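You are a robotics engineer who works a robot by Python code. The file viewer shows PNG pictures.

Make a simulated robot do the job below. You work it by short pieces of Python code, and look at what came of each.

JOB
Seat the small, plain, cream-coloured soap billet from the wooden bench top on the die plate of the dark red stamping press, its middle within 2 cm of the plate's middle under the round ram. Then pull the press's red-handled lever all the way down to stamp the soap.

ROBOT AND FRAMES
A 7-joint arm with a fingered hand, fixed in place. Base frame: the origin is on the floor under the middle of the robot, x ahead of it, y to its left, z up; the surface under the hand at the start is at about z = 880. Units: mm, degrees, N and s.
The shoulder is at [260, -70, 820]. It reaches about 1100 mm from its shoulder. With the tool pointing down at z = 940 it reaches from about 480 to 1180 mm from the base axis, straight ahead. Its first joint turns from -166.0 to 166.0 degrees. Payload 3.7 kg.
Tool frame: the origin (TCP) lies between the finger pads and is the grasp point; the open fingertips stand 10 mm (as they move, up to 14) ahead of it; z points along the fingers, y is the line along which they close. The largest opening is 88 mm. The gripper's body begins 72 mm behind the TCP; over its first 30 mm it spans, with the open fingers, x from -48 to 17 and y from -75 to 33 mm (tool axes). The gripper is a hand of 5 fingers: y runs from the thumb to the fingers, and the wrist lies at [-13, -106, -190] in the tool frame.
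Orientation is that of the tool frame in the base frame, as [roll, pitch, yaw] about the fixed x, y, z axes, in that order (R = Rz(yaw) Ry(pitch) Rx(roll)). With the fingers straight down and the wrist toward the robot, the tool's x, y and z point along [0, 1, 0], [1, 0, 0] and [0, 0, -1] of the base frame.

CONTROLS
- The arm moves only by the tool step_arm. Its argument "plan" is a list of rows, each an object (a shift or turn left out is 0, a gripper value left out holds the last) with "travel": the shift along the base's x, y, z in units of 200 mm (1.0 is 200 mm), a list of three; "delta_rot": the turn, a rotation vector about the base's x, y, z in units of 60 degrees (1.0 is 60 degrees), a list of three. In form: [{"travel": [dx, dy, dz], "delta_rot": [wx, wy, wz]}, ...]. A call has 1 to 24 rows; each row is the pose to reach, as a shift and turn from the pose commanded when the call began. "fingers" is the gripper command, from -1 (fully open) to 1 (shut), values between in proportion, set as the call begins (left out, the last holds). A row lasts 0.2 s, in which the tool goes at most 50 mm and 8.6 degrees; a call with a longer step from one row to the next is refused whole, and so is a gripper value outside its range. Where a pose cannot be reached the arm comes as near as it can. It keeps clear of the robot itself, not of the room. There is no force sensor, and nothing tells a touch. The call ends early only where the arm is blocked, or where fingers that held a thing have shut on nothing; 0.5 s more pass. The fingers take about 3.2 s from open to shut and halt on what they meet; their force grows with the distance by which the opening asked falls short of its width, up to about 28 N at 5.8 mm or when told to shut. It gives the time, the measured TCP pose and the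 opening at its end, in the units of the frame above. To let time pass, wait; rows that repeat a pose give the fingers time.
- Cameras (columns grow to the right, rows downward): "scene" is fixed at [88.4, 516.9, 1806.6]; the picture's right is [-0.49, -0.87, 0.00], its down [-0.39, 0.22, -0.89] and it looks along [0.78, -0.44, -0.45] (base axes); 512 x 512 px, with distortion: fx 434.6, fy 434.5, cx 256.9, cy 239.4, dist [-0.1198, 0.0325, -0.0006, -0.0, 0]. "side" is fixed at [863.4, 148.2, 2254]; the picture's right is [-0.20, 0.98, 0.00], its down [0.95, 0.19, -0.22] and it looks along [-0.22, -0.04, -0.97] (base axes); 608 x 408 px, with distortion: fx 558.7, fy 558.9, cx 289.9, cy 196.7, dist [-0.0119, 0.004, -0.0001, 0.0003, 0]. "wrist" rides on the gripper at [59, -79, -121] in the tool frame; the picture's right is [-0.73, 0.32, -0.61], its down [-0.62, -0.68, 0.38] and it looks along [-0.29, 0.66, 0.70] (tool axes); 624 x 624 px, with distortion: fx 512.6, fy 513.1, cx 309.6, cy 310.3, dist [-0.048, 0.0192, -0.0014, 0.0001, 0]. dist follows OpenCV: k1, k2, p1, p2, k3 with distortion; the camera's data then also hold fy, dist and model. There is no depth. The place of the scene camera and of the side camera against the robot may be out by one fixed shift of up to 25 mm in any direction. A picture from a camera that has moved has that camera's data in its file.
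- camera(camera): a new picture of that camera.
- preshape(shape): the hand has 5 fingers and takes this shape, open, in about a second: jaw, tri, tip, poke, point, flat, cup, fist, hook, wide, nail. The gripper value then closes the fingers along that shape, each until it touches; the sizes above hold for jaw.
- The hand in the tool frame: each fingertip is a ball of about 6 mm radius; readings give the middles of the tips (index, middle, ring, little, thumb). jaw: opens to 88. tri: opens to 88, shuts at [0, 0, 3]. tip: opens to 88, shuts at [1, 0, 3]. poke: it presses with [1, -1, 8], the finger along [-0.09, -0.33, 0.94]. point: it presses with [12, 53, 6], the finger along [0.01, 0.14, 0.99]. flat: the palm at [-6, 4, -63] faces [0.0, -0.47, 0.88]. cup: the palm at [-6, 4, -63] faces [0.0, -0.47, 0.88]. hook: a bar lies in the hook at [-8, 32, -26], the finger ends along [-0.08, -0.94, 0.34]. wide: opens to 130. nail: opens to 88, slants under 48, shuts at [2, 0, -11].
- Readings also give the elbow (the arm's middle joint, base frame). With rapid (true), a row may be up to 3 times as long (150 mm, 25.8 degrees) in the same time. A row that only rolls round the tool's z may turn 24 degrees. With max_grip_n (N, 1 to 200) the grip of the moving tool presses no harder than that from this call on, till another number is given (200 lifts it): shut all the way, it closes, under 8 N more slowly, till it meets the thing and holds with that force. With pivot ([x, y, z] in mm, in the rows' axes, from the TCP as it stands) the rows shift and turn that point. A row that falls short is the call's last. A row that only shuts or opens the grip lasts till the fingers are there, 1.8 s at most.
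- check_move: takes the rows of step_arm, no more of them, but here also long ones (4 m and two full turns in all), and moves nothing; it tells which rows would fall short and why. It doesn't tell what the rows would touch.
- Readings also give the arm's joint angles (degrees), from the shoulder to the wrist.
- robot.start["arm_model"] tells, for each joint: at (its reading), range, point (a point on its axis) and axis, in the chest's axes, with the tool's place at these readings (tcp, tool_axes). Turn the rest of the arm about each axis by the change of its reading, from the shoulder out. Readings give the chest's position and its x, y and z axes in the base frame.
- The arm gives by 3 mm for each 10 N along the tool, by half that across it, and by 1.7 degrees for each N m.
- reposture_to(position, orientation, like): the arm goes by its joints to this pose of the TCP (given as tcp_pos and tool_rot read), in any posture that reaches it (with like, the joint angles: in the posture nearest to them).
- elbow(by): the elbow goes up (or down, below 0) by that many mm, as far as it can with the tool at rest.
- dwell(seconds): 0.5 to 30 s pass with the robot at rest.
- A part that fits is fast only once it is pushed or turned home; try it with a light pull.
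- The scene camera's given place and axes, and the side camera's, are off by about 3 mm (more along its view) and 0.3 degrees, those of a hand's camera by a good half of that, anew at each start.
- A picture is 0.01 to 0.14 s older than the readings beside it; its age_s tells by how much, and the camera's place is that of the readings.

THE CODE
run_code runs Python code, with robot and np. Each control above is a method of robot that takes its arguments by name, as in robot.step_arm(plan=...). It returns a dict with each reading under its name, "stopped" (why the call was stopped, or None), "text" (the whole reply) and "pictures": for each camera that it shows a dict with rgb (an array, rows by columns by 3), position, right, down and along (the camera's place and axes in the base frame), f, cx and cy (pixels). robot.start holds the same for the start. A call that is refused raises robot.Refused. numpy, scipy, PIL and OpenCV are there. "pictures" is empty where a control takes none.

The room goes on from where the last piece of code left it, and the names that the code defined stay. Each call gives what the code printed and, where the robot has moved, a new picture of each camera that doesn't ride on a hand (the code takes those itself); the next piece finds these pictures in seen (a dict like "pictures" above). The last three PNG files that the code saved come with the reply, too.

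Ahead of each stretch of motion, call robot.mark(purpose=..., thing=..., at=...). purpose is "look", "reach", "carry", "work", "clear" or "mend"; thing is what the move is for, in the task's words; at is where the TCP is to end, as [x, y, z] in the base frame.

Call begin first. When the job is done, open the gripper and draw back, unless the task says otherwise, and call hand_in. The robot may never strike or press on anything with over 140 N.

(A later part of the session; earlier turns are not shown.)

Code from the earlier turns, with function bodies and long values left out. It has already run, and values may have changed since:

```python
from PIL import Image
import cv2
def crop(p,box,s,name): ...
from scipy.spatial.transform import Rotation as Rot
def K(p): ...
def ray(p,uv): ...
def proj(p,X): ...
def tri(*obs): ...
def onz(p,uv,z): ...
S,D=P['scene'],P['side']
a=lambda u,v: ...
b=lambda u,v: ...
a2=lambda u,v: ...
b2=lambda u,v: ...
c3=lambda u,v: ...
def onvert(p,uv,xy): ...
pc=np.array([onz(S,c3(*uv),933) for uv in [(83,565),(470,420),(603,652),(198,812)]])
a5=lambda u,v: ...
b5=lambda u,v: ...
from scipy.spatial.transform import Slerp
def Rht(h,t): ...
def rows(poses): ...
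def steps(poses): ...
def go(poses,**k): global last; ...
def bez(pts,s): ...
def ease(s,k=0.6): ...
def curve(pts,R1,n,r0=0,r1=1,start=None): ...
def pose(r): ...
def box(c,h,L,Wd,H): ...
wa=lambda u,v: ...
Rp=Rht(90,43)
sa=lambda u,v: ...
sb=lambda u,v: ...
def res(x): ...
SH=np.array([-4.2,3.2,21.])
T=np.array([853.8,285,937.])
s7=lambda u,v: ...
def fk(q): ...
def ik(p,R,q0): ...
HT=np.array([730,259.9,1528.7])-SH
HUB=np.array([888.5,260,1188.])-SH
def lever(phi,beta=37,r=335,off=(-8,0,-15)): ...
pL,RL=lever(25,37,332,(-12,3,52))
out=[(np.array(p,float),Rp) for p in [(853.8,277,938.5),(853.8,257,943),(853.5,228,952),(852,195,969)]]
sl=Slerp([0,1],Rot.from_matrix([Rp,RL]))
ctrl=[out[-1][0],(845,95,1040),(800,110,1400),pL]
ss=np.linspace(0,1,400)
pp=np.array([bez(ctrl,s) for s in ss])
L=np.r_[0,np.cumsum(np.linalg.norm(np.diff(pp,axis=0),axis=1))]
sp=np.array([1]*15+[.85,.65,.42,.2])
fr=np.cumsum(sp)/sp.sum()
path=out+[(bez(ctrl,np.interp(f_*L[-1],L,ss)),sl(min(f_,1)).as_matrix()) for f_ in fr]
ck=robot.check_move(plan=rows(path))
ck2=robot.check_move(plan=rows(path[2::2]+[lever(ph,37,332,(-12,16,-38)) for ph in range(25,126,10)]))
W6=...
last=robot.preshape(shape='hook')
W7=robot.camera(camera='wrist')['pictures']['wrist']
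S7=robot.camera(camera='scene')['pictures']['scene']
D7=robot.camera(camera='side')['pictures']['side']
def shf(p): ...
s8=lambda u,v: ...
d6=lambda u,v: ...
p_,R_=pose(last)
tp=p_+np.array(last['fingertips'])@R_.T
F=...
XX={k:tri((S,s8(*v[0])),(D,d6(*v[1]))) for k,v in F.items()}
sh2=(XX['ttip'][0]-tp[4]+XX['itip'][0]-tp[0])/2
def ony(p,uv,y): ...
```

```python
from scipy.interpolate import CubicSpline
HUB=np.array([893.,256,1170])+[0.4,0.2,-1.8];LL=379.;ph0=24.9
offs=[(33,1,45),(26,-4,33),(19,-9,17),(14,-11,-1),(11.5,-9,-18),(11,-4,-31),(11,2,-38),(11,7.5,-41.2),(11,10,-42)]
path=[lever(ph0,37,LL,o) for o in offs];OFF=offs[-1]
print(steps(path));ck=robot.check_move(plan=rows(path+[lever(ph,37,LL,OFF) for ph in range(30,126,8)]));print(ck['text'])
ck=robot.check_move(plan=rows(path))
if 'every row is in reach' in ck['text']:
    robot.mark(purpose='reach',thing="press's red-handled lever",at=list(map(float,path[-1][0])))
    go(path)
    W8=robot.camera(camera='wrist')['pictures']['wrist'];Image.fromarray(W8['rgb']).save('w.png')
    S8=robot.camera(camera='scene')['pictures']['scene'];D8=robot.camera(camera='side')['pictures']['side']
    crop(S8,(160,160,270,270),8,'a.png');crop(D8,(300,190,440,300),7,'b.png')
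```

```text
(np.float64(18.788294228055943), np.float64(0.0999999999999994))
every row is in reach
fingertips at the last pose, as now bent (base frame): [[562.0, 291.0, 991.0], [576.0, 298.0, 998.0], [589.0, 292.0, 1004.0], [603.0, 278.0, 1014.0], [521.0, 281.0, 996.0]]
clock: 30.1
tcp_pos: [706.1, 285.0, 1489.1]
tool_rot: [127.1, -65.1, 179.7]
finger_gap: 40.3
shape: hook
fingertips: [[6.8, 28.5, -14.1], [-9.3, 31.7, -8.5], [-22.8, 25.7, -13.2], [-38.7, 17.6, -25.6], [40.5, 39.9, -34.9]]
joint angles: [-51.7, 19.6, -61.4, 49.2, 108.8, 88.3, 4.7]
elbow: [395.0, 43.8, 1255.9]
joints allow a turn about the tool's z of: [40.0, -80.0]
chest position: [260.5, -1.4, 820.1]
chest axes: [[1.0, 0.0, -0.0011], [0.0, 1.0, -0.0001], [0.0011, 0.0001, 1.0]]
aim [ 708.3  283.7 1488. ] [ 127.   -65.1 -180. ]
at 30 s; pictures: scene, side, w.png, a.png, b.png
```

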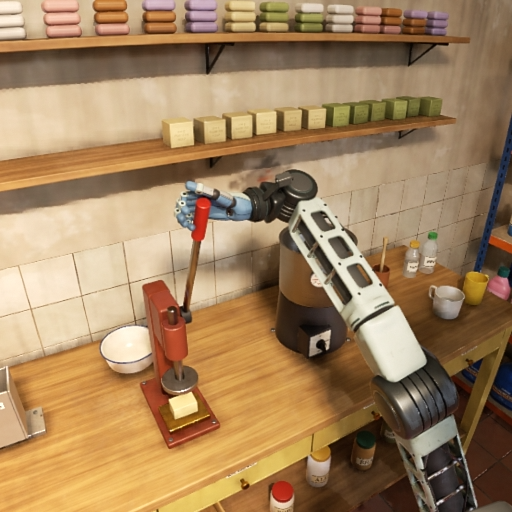

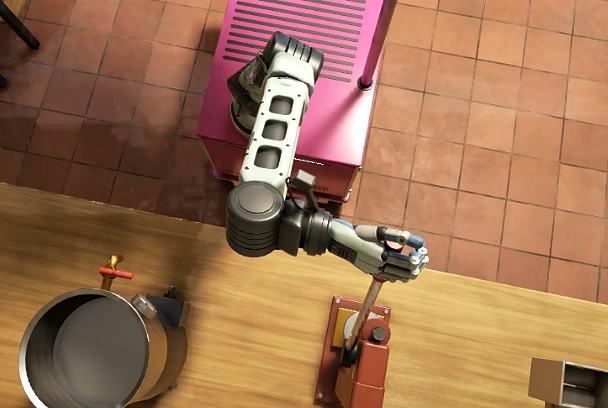

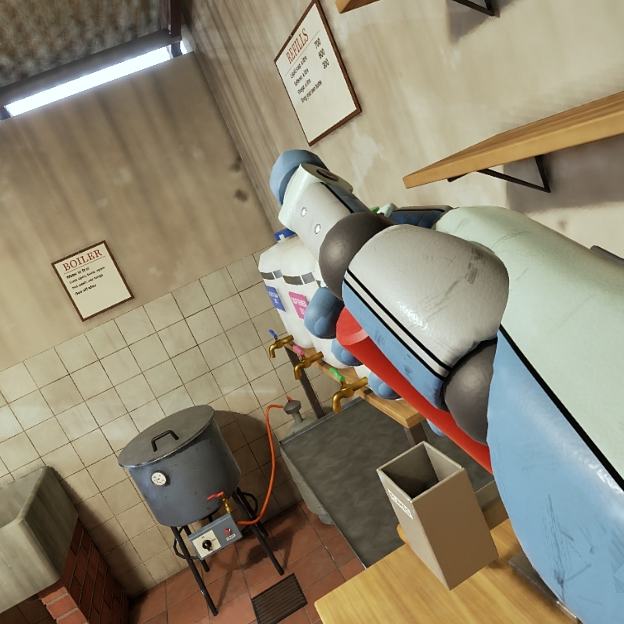

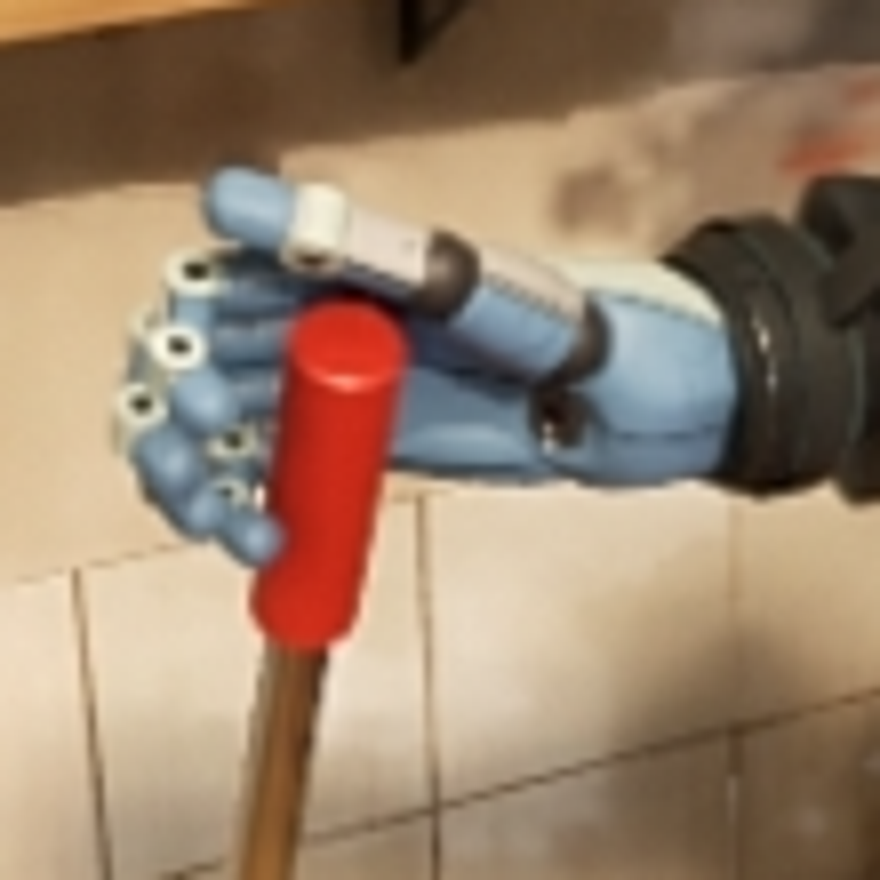

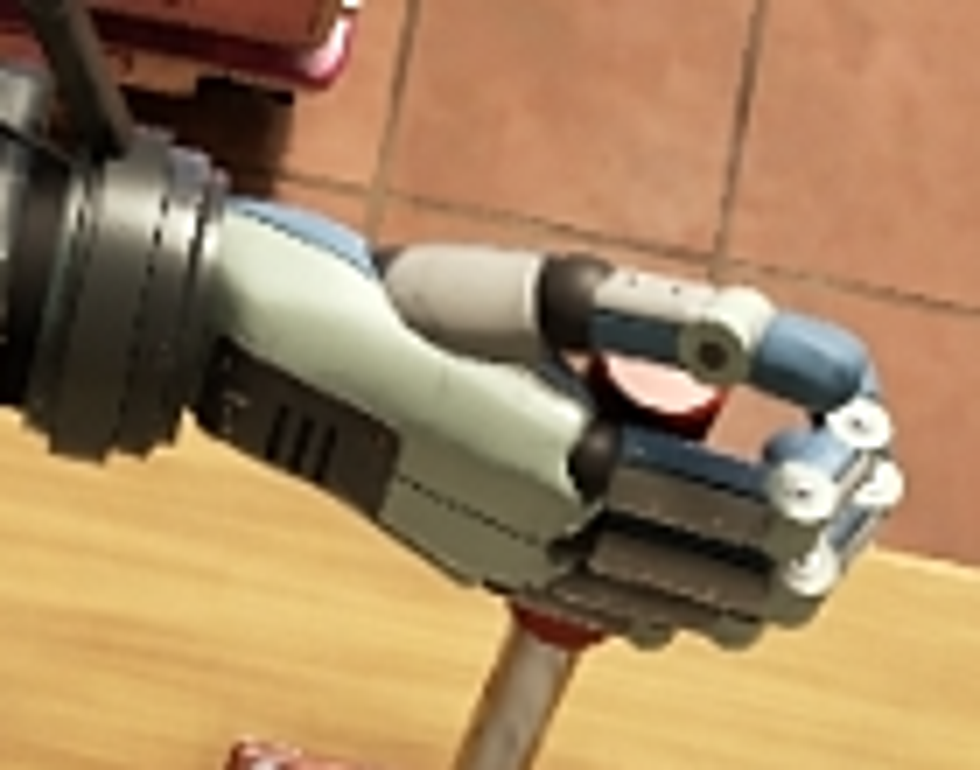

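```python
go([lever(ph0,37,LL,OFF)],fingers=1,max_grip_n=20)
path=[lever(ph,37,LL,OFF) for ph in (26.5,29.5,33.5,38,42.5,47,51.5,56,60.5,64.5,68,70)]
robot.mark(purpose='work',thing="press's red-handled lever",at=list(map(float,path[-1][0])))
go(path)
def look():
    global Wn,Sn,Dn
    Wn=robot.camera(camera='wrist')['pictures']['wrist'];Image.fromarray(Wn['rgb']).save('w.png')
    Sn=robot.camera(camera='scene')['pictures']['scene'];Dn=robot.camera(camera='side')['pictures']['side']
    crop(Sn,(120,260,330,510),4,'a.png');crop(Dn,(280,120,450,400),4,'b.png')
look();S9,D9=Sn,Dn;r9=last
```

```text
clock: 32.0
tcp_pos: [705.0, 287.9, 1488.9]
tool_rot: [127.3, -64.9, -179.9]
finger_gap: 19.0
shape: hook
fingertips: [[6.0, 6.7, -31.4], [-8.2, 3.8, -32.0], [-22.5, 4.2, -30.8], [-37.6, 12.1, -30.7], [35.1, 43.8, -36.3]]
joint angles: [-51.5, 19.8, -61.2, 48.8, 109.1, 88.5, 4.7]
elbow: [398.5, 47.6, 1252.6]
joints allow a turn about the tool's z of: [40.0, -80.0]
chest position: [261.3, -0.1, 818.6]
chest axes: [[1.0, 0.0001, -0.0011], [-0.0001, 1.0, -0.0006], [0.0011, 0.0006, 1.0]]
aim [ 708.3  283.7 1488. ] [ 127.   -65.1 -180. ]
clock: 34.9
tcp_pos: [537.8, 288.8, 1262.5]
tool_rot: [127.6, -20.4, -179.3]
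finger_gap: 17.0
shape: hook
fingertips: [[6.5, 4.4, -32.1], [-8.3, -0.6, -34.6], [-23.1, 2.3, -32.8], [-38.7, 10.6, -31.0], [34.0, 43.9, -36.5]]
joint angles: [-90.3, -25.1, -42.6, 109.9, 73.4, 40.0, -70.3]
elbow: [289.2, -241.7, 1256.6]
joints allow a turn about the tool's z of: [190.0, -180.0]
chest position: [261.4, -0.4, 818.5]
chest axes: [[1.0, 0.0, -0.0012], [0.0, 1.0, -0.0004], [0.0012, 0.0004, 1.0]]
aim [ 536.2  283.7 1262.8] [127. -20. 180.]
at 35 s; pictures: scene, side, w.png, a.png, b.png
```

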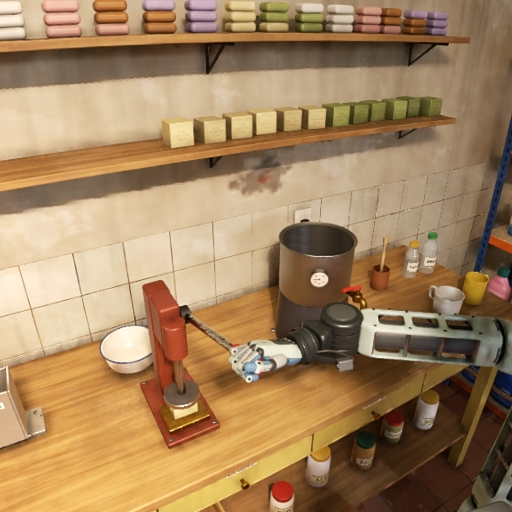

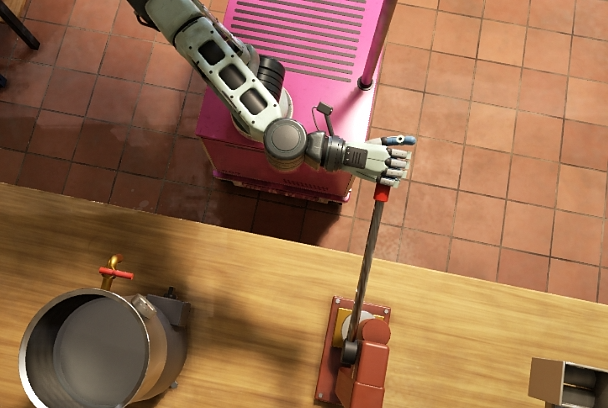

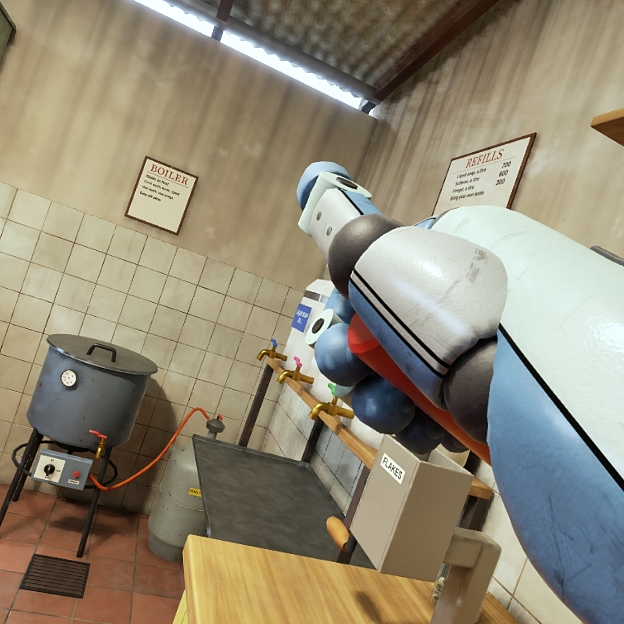

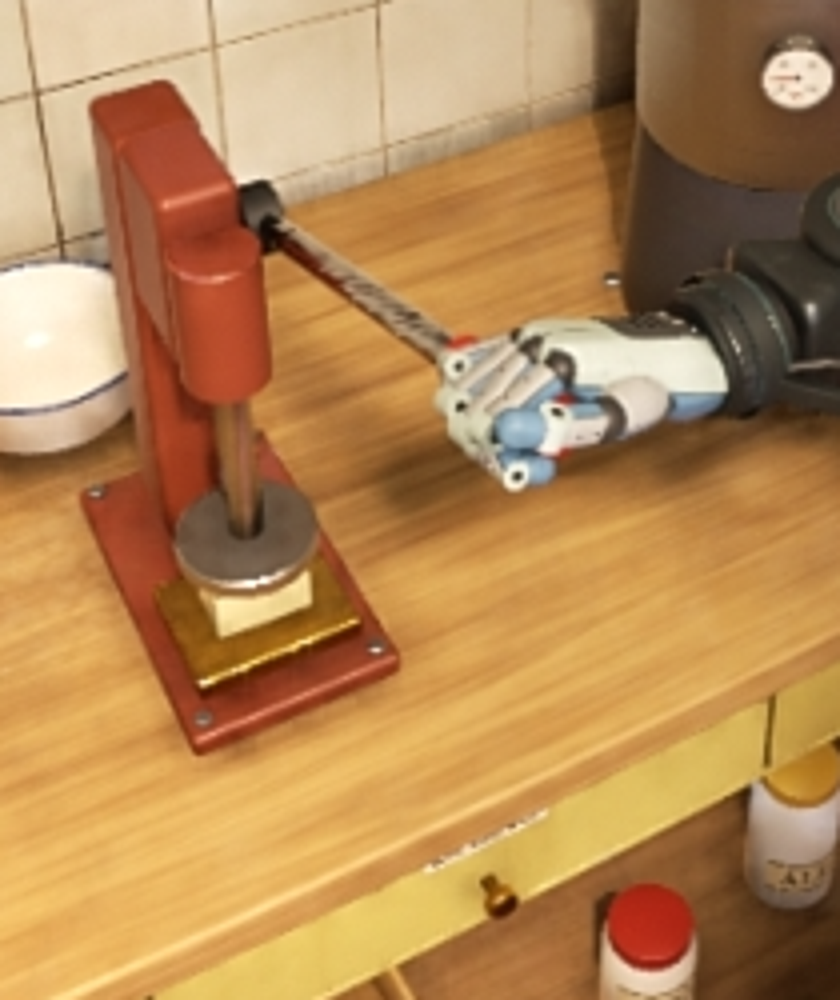

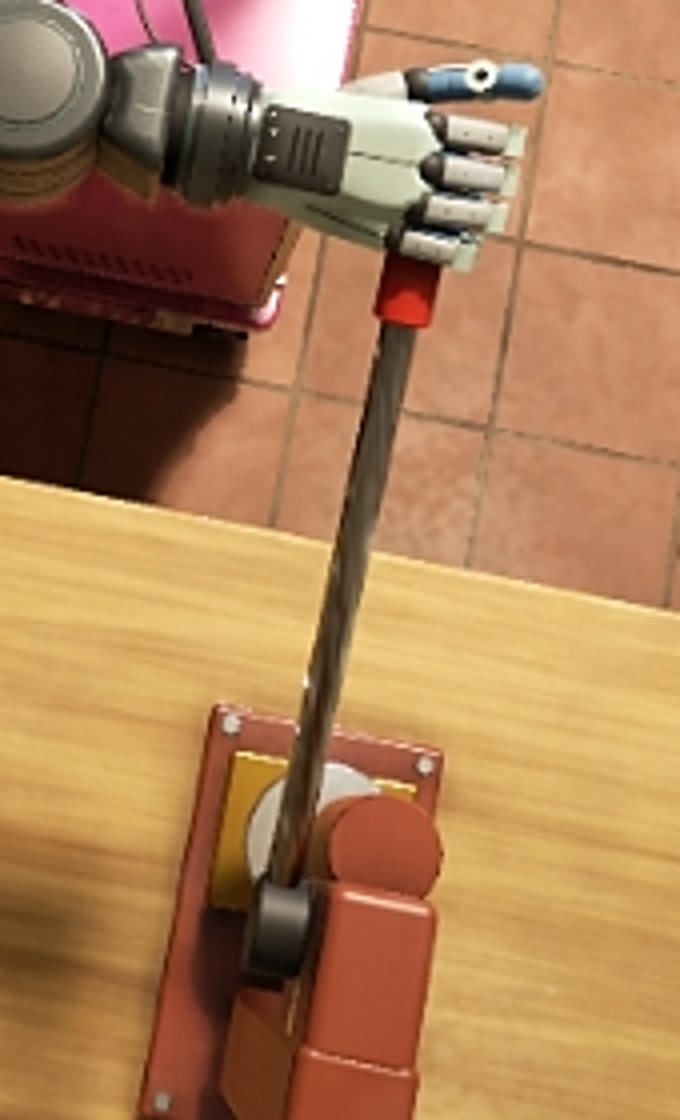

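```python
s4=lambda u,v:(120+u/4-.5,260+v/4-.5)
d4=lambda u,v:(280+u/4-.5,120+v/4-.5)
print('disc top',onvert(S,s4(246,529),(845,303)), onvert(S,s4(252,581),(805,315)))
X=ony(D,d4(400,326),260);print(X,np.degrees(np.arctan2(888.5-X[0],X[2]-1188)))
X=tri((S,s4(455,355)),(D,d4(400,324)));print(X,np.degrees(np.arctan2(888.5-X[0][0],X[0][2]-1188)),np.linalg.norm(X[0]-[888.5,260,1188]))
crop(S9,(150,350,230,450),10,'c.png')
def state(r):
    p,R=pose(r);X=p+R@np.array(OFF,float)-HUB
    return np.degrees(np.arctan2(-X[0],X[2])),np.hypot(X[0],X[2]),X[1]
print(state(r9))
```

```text
disc top [844.9 302.6 998.8] [804.8 314.4 998.1]
[ 623.3  260.  1296.6] 67.73630036498457
(array([ 621.7,  261.4, 1291.8]), array([1.1, 1.1])) 68.74274860523046 286.2306113330269
(np.float64(69.88914676179205), np.float64(376.86154372805356), np.float64(5.444224708409649))
at 35 s; pictures: c.png
```

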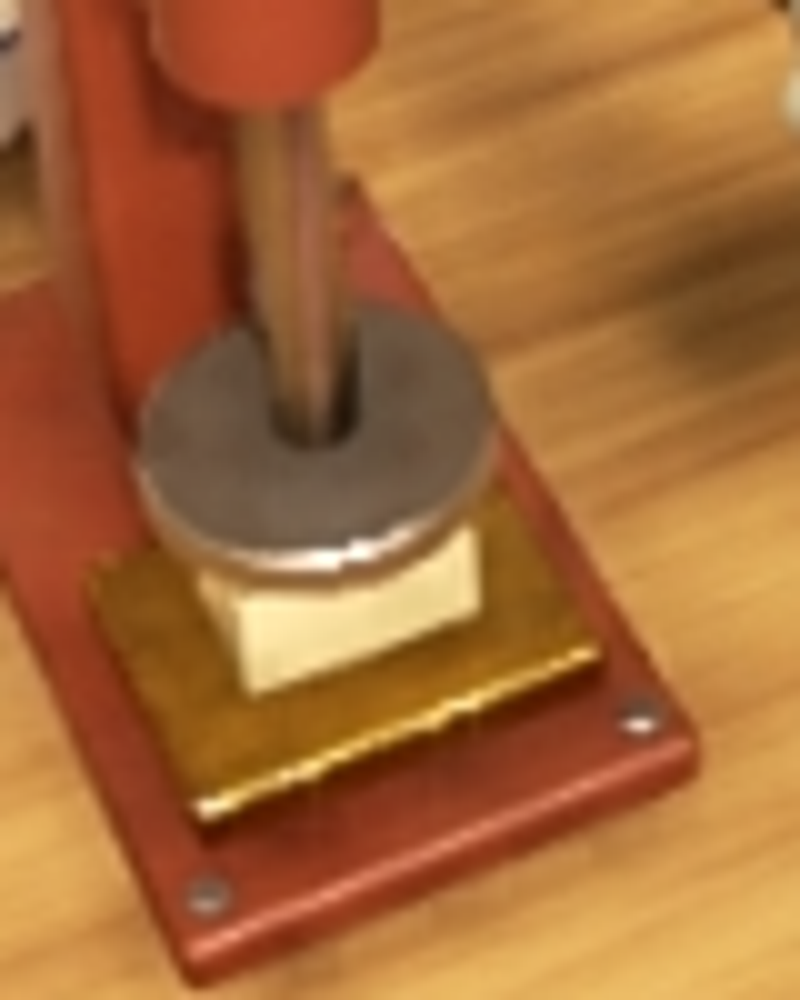

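```python
HUB=HUB+[0.5,3.5,0]
path=[lever(ph,37,LL,OFF) for ph in (72,75.5,79,82,84.3,85.8,86.8)]
robot.mark(purpose='work',thing="press's red-handled lever",at=list(map(float,path[-1][0])))
go(path);print(state(last))
look();S10,D10=Sn,Dn;r10=last
crop(S10,(150,350,230,450),10,'c.png')
```

```text
clock: 36.8
tcp_pos: [524.0, 290.6, 1158.4]
tool_rot: [127.6, -3.6, -179.2]
finger_gap: 15.6
shape: hook
fingertips: [[6.0, 2.9, -33.2], [-7.7, -2.3, -37.1], [-23.0, -0.6, -34.2], [-38.4, 11.0, -32.3], [34.0, 43.9, -36.5]]
joint angles: [-97.1, -29.8, -46.7, 124.4, 86.1, 33.2, -107.8]
elbow: [314.2, -271.2, 1239.7]
joints allow a turn about the tool's z of: [360.0, -190.0]
chest position: [261.4, -0.5, 818.6]
chest axes: [[1.0, 0.0, -0.0012], [0.0, 1.0, -0.0002], [0.0012, 0.0002, 1.0]]
aim [ 524.6  287.2 1155.5] [ 127.    -3.2 -180. ]
(np.float64(86.31447442039634), np.float64(379.17562955814276), np.float64(3.6040667321266824))
at 37 s; pictures: scene, side, a.png, b.png, c.png
```

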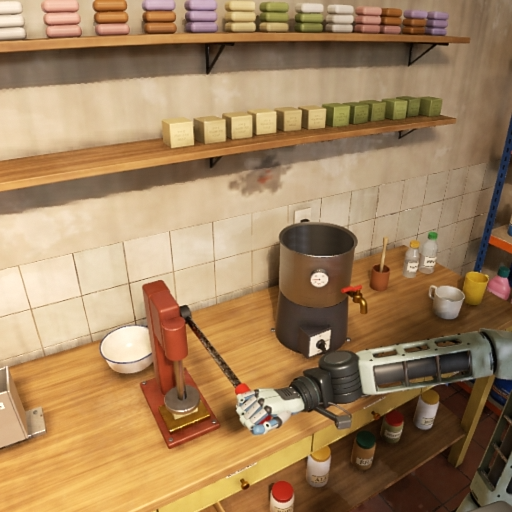

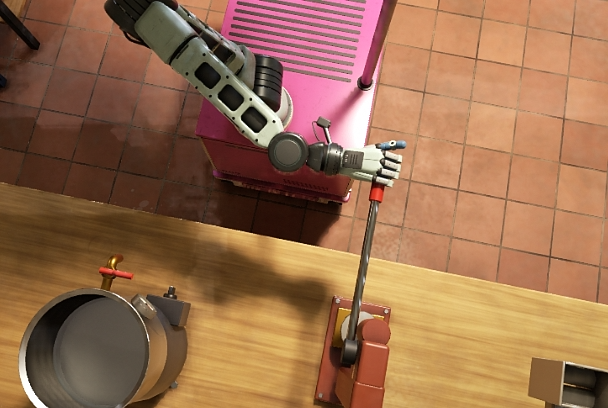

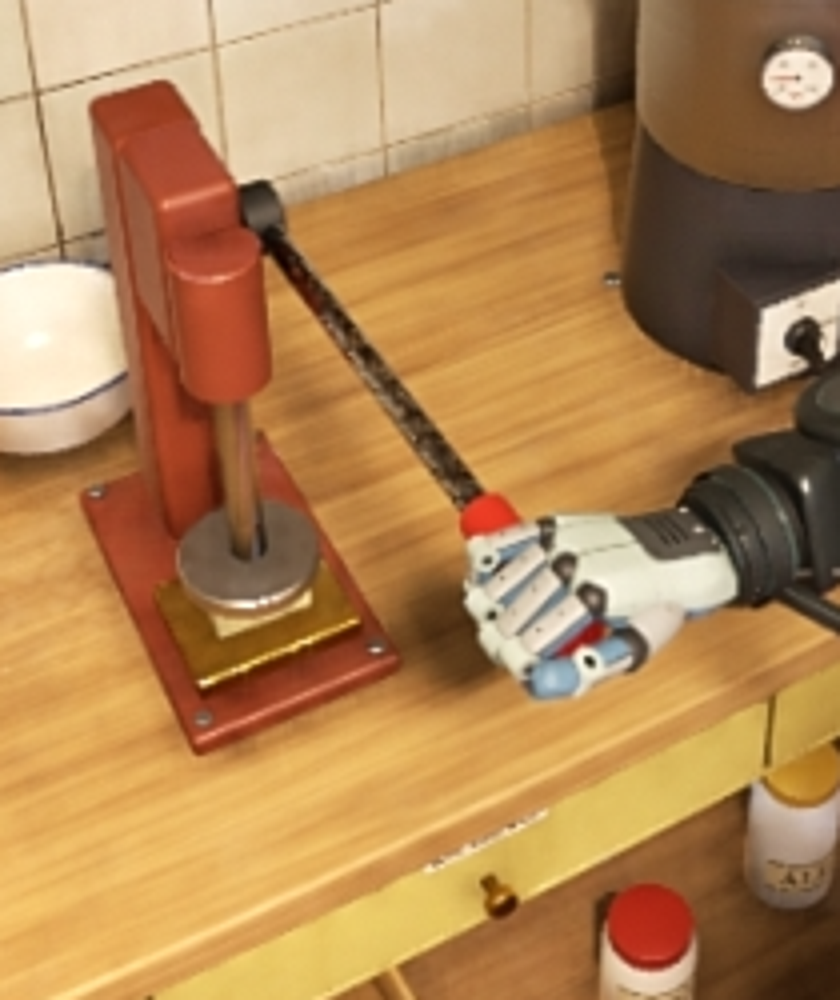

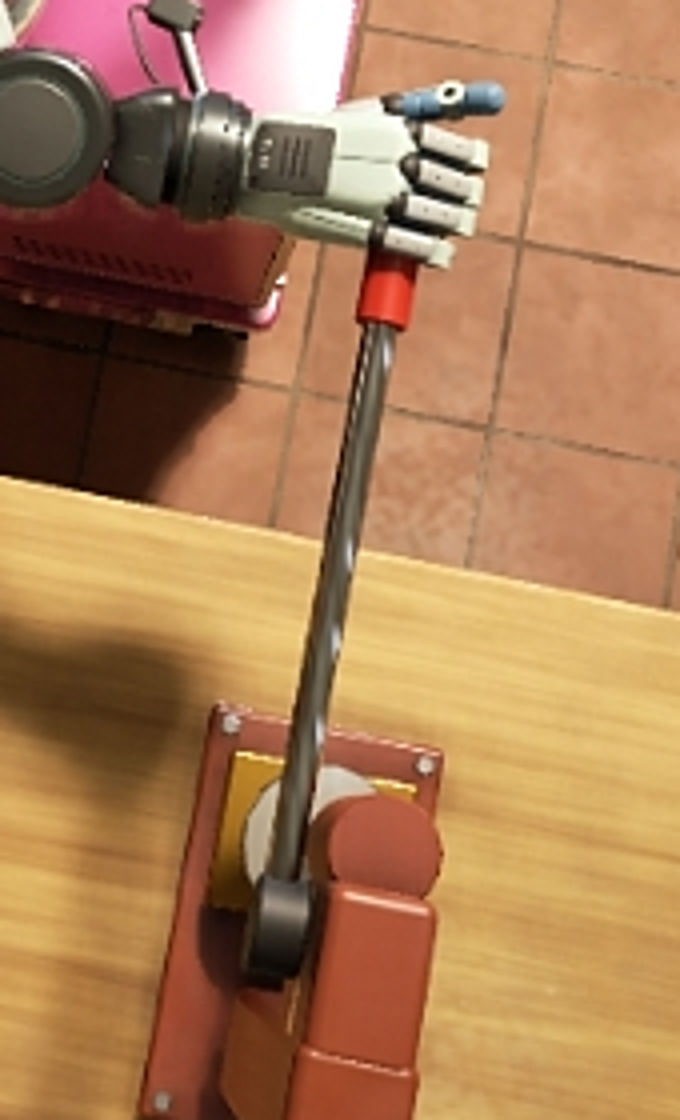

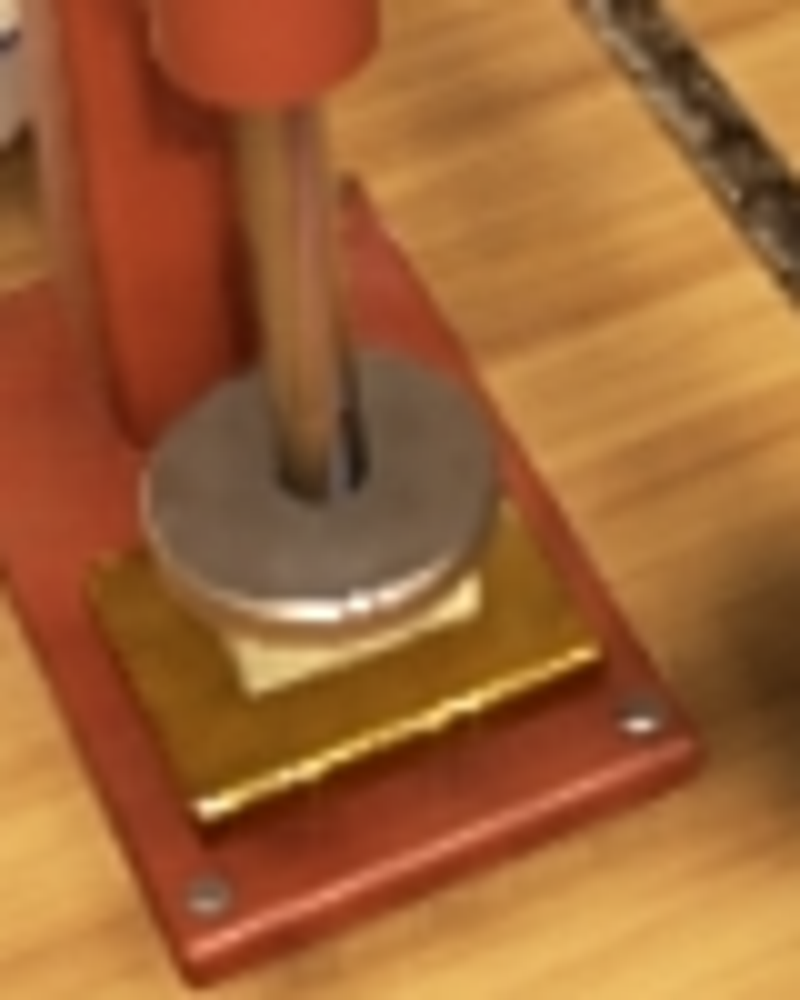

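```python
def rodang(p):
    # lever angle from the rod's dark line in the scene picture
    g=cv2.GaussianBlur(p['rgb'][:,:,0].astype(np.float32),(0,0),1.5);best=[]
    phs=np.arange(75,110,.05)
    for ph in phs:
        X=np.array([888.5,260.5,1188])+np.outer(np.linspace(140,260,40),[-np.sin(np.radians(ph)),0,np.cos(np.radians(ph))])
        uv=proj(p,X).astype(np.float32);best.append(cv2.remap(g,uv[:,:1],uv[:,1:],cv2.INTER_LINEAR).mean())
    best=np.array(best);w=np.clip((np.median(best)+best.min())/2-best,0,None);return (w*phs).sum()/w.sum()
print('before',rodang(S10),onvert(S,c3(332,607),(805,315)))
path=[lever(ph,37,LL,OFF) for ph in (87.5,88.1,88.5)]
robot.mark(purpose='work',thing="press's red-handled lever",at=list(map(float,path[-1][0])))
go(path);print(state(last))
look();S11,D11=Sn,Dn;r11=last;print(rodang(S11))
crop(S11,(150,350,230,450),10,'c.png')
```

```text
before 84.45215887578317 [805.2 315.5 979.5]
clock: 37.8
tcp_pos: [525.5, 288.6, 1153.6]
tool_rot: [128.8, -1.9, -179.3]
finger_gap: 14.7
shape: hook
fingertips: [[6.0, 2.9, -33.2], [-7.7, -2.3, -37.1], [-22.8, 0.1, -35.2], [-38.4, 11.0, -32.3], [34.0, 43.9, -36.5]]
joint angles: [-97.3, -29.9, -46.8, 124.3, 83.7, 32.7, -107.6]
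elbow: [319.7, -271.0, 1238.9]
joints allow a turn about the tool's z of: [360.0, -190.0]
chest position: [261.1, -0.6, 818.7]
chest axes: [[1.0, 0.0, -0.0008], [0.0, 1.0, 0.0], [0.0008, 0.0, 1.0]]
aim [ 525.2  287.2 1144.6] [127.   -1.5 180. ]
(np.float64(86.99247811933633), np.float64(378.46020169480954), np.float64(2.315322427924116))
84.64726206002723
at 38 s; pictures: scene, side, a.png, b.png, c.png
```

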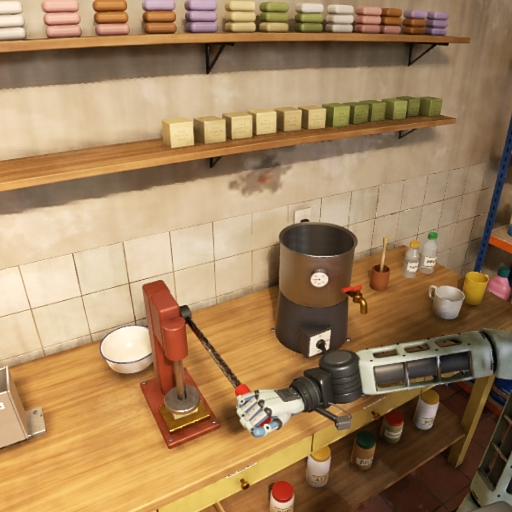

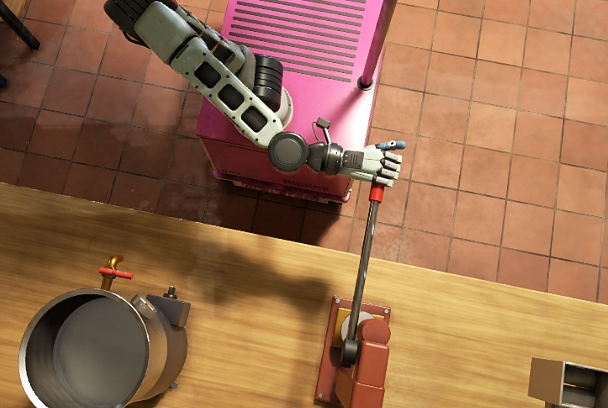

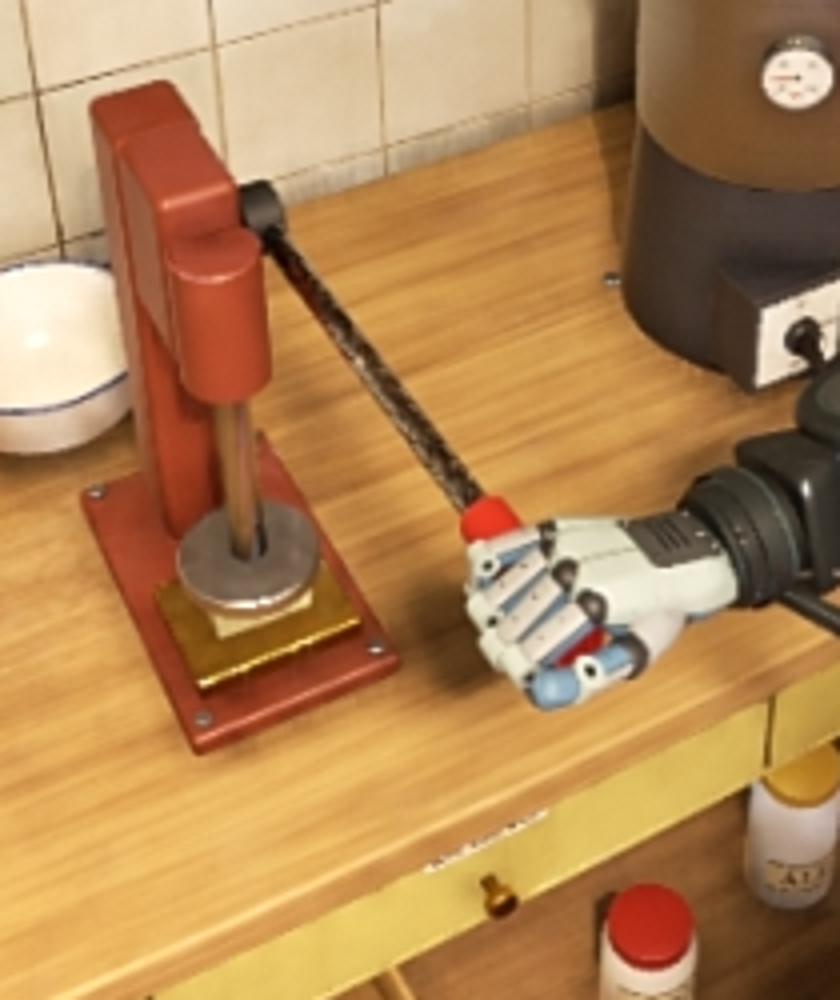

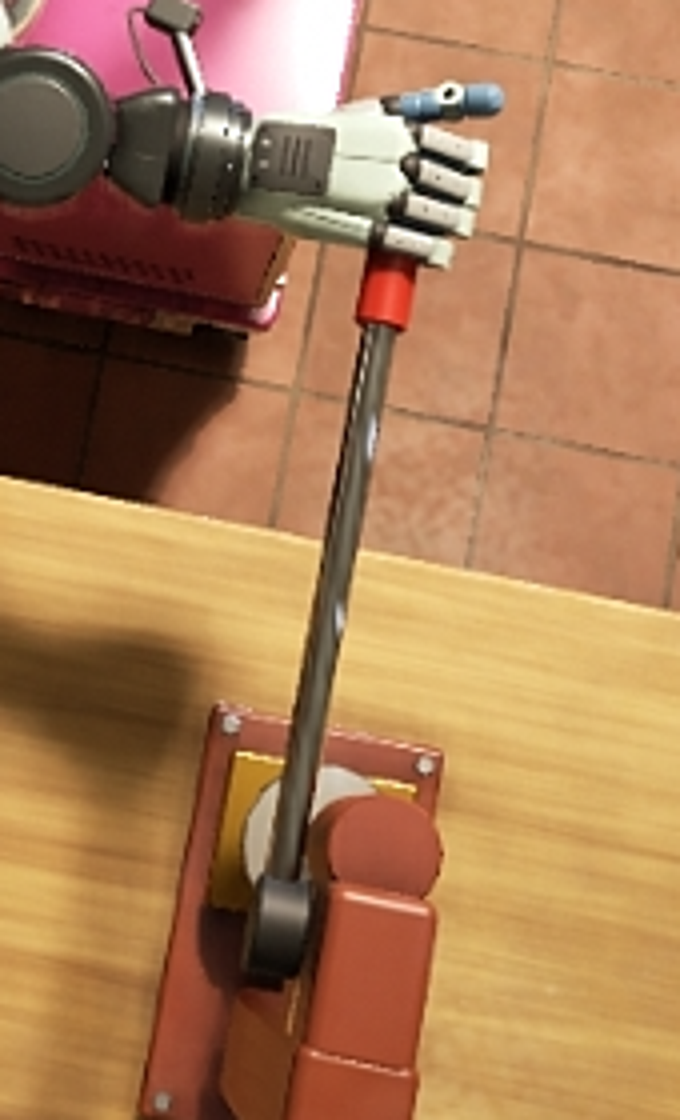

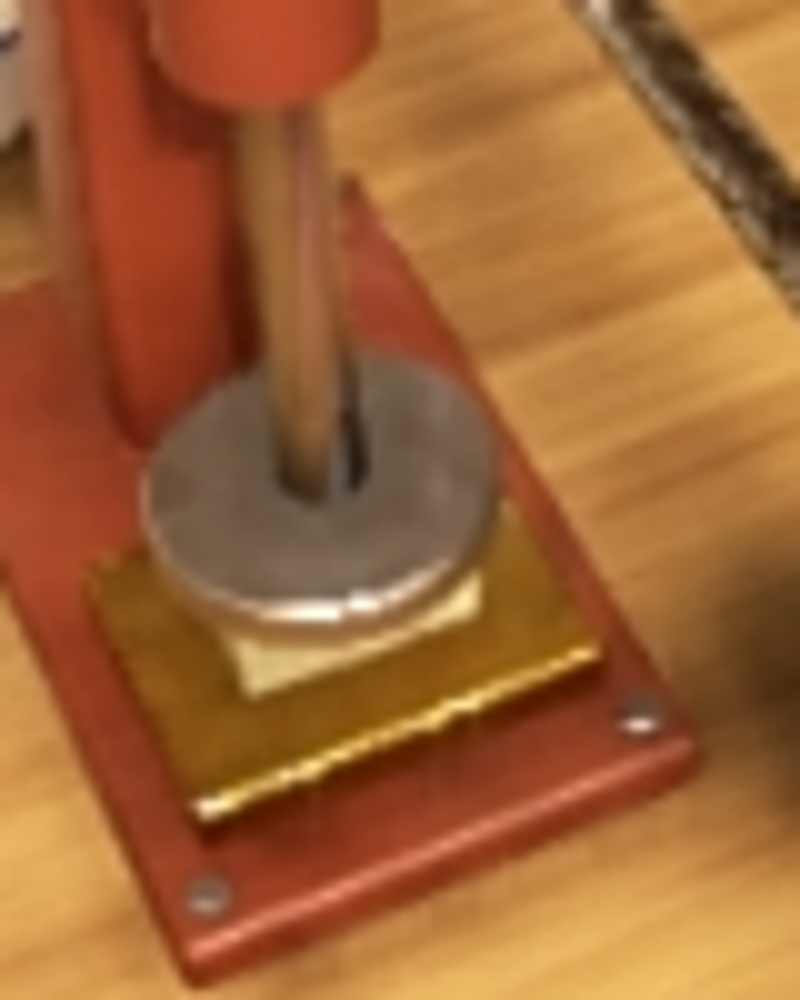

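```python
ease_=[lever(ph,37,LL,OFF) for ph in (88.1,87.7,87.3,86.9,86.5,86.2,85.9,85.6)]
HUB=HUB-[0,2.5,0]
path=ease_+[lever(84.7,37,LL,o) for o in [(11,10,-42),(11,5,-39.5),(11,0,-36)]]
robot.mark(purpose='clear',thing="press's red-handled lever",at=list(map(float,path[-1][0])))
go(path,fingers=-1);print(state(last))
look();S12,D12=Sn,Dn;print(rodang(S12))
Image.fromarray(Wn['rgb']).save('w2.png')
```

```text
clock: 40.3
tcp_pos: [524.6, 285.5, 1183.0]
tool_rot: [126.9, -5.1, -179.8]
finger_gap: 39.9
shape: hook
fingertips: [[6.3, 27.9, -14.6], [-7.6, 30.9, -9.1], [-23.4, 26.3, -12.2], [-38.8, 17.8, -26.4], [41.6, 40.9, -35.4]]
joint angles: [-95.5, -30.2, -44.6, 122.2, 83.5, 32.8, -102.0]
elbow: [309.2, -275.6, 1237.7]
joints allow a turn about the tool's z of: [240.0, -190.0]
chest position: [260.4, -0.8, 820.0]
chest axes: [[1.0, 0.0, -0.0008], [0.0, 1.0, 0.0005], [0.0008, -0.0005, 1.0]]
aim [ 525.5  286.  1180.6] [ 127.    -5.3 -180. ]
(np.float64(82.6193996962006), np.float64(380.35892498497657), np.float64(0.6896759104692478))
80.11202345463433
at 40 s; pictures: scene, side, a.png, b.png, w2.png
```

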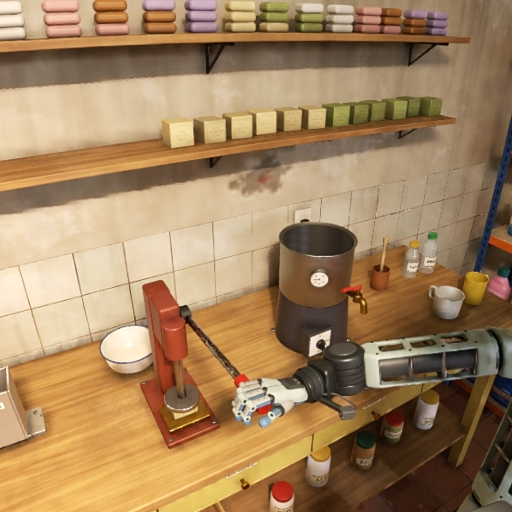

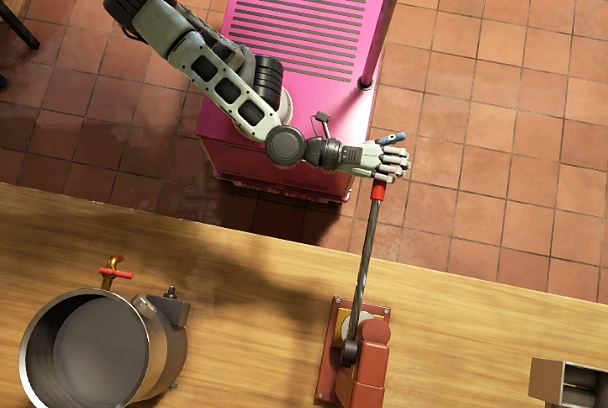

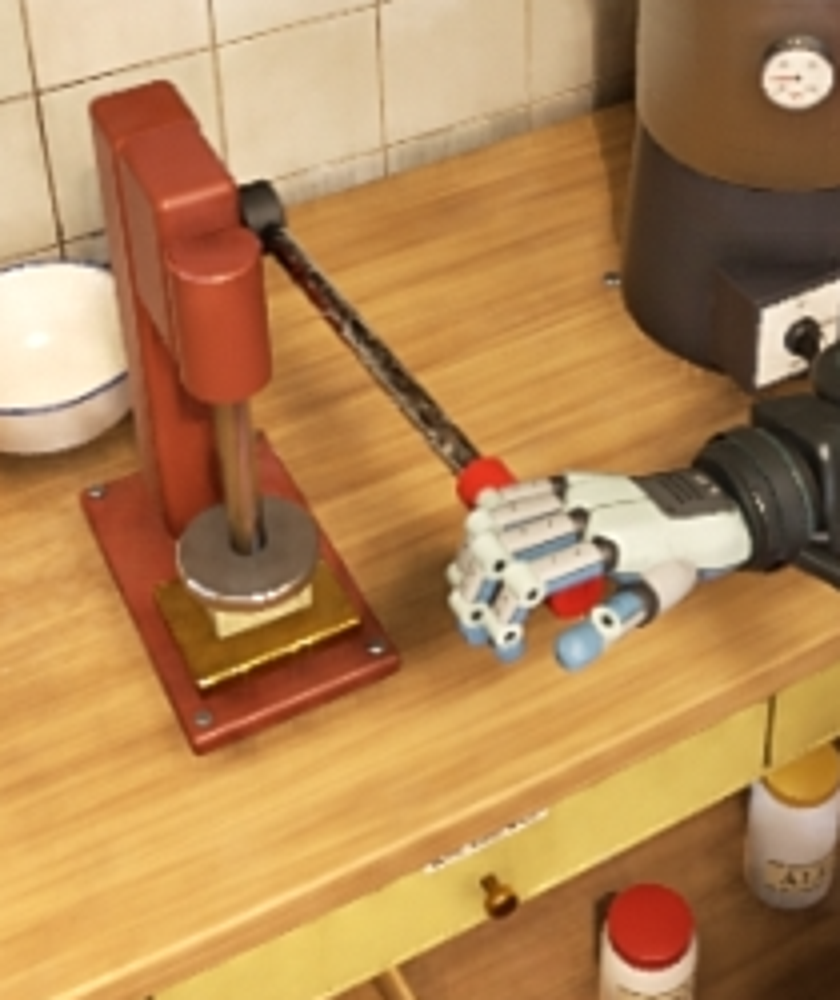

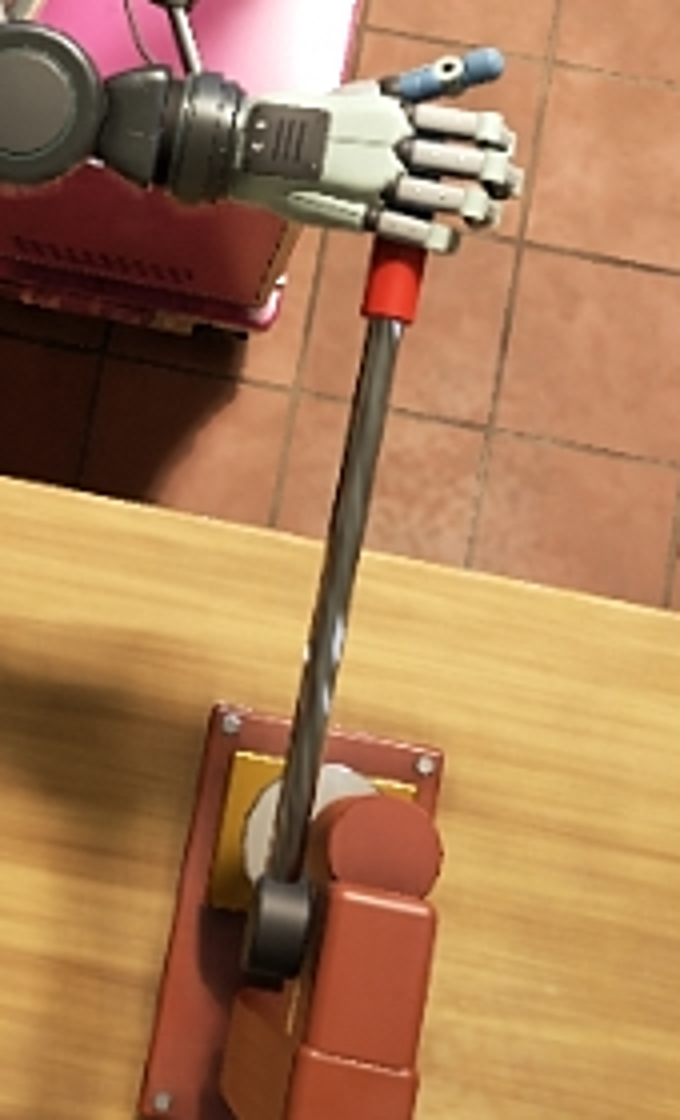

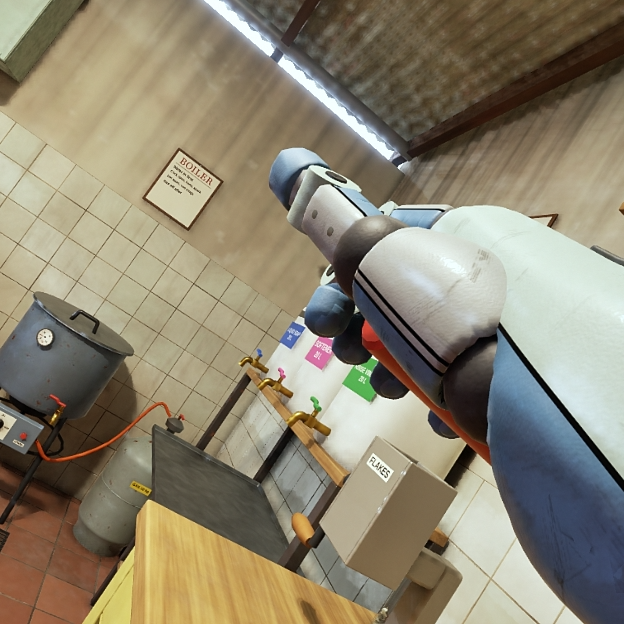

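```python
OFF2=(11,9,-43.5)
path=[lever(ph,37,LL,OFF2) for ph in (80.5,76.5,71.5,66,60.5,55,49.5,44,39,34.5,30.5,27.3,24.9)]
path+=[lever(ph0,37,LL,o) for o in [(11,0,-37),(11,-8,-24),(13,-13,-4),(19,-11,20),(28,-3,46),(39,8,72),(49,19,95),(56,26,110),(59,29,116)]]
print(steps(path),path[-1][0]);ck=robot.check_move(plan=rows(path));print(ck['text'])
if 'every row is in reach' in ck['text']:
    robot.mark(purpose='clear',thing="press's red-handled lever",at=list(map(float,path[-1][0])))
    go(path)
    Sn=robot.camera(camera='scene')['pictures']['scene'];Dn=robot.camera(camera='side')['pictures']['side']
    crop(Sn,(150,350,230,450),10,'c.png');crop(Dn,(290,220,430,408),5,'b.png')
```

```text
(np.float64(35.45675690844085), np.float64(5.500000000000005)) [ 801.5  147.1 1478.1]
every row is in reach
fingertips at the last pose, as now bent (base frame): [[825.0, 154.0, 1499.0], [831.0, 160.0, 1485.0], [836.0, 153.0, 1470.0], [844.0, 138.0, 1457.0], [831.0, 145.0, 1540.0]]
clock: 45.4
tcp_pos: [799.3, 148.7, 1479.4]
tool_rot: [127.0, -65.1, -179.9]
finger_gap: 39.8
shape: hook
fingertips: [[6.3, 27.9, -14.6], [-7.6, 30.9, -9.1], [-23.4, 26.3, -12.2], [-38.6, 17.7, -24.8], [41.6, 40.9, -35.4]]
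joint angles: [-17.3, 31.8, -55.0, 28.5, 130.1, 99.6, 12.7]
elbow: [522.9, -23.5, 1204.1]
joints allow a turn about the tool's z of: [10.0, -50.0]
chest position: [260.7, -0.6, 819.9]
chest axes: [[1.0, -0.0001, -0.0012], [0.0001, 1.0, 0.0002], [0.0012, -0.0002, 1.0]]
aim [ 801.5  147.1 1478.1] [ 127.   -65.1 -180. ]
at 45 s; pictures: scene, side, c.png, b.png
```

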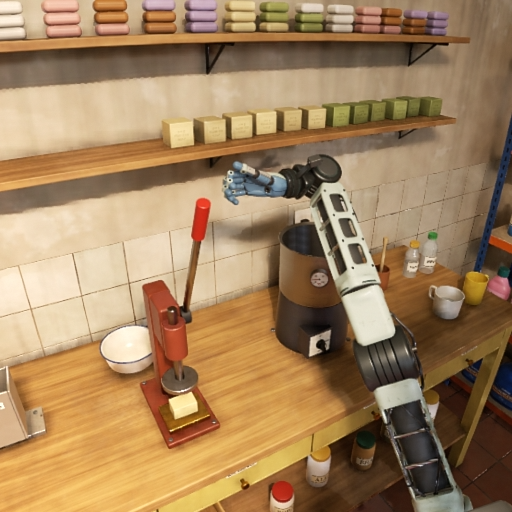

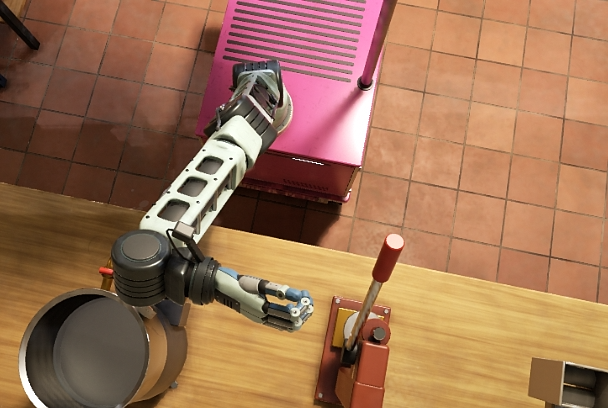

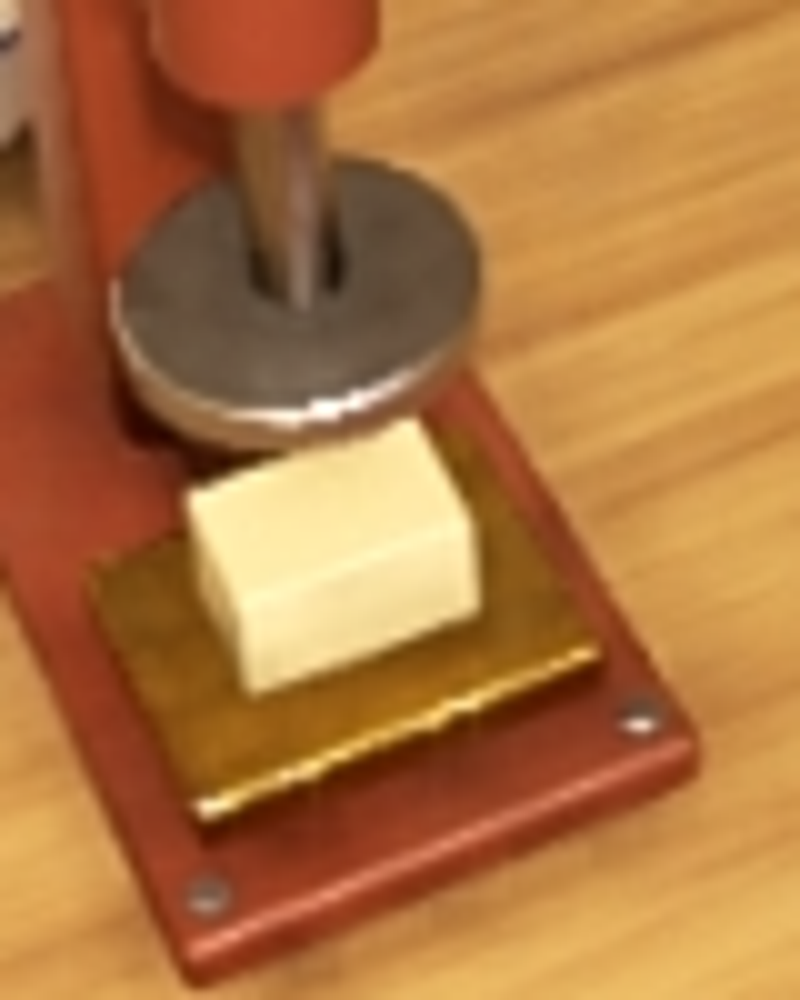

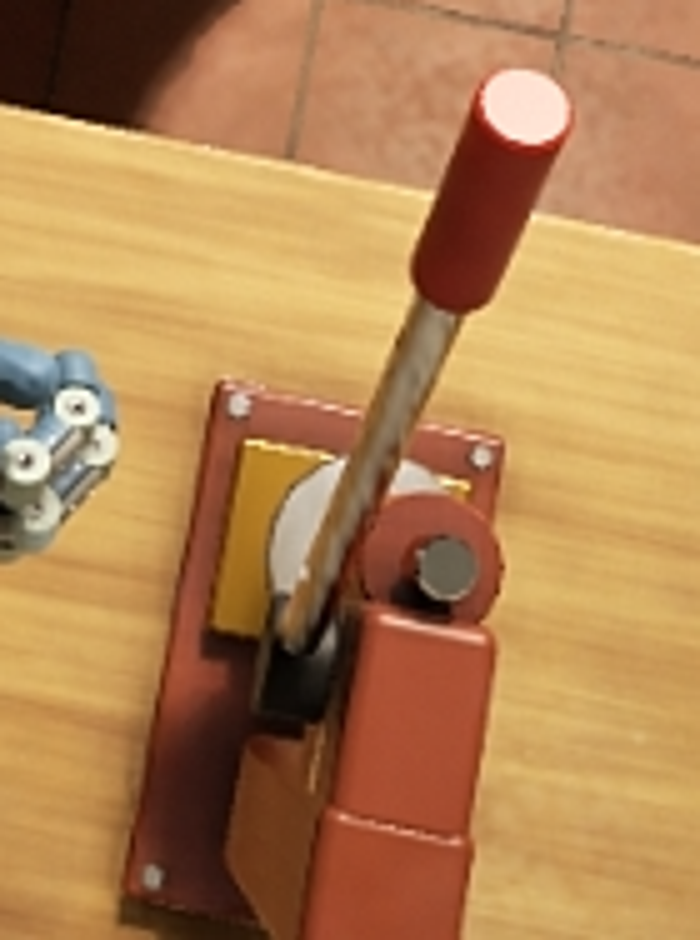

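```python
bt=np.array([onz(Sn,c3(*uv),966.3) for uv in [(186,492),(415,417),(473,514),(240,592)]]);print('billet middle from plate middle',bt.mean(0)[:2]-pc.mean(0)[:2])
df=np.abs(cv2.GaussianBlur(Sn['rgb'],(0,0),1).astype(int)-cv2.GaussianBlur(S['rgb'],(0,0),1)).clip(0,85)*3
Image.fromarray(np.hstack([S['rgb'],Sn['rgb'],df.astype(np.uint8)])).save('a.png')
```

```text
billet middle from plate middle [ 4.  -1.8]
at 45 s; pictures: a.png
```

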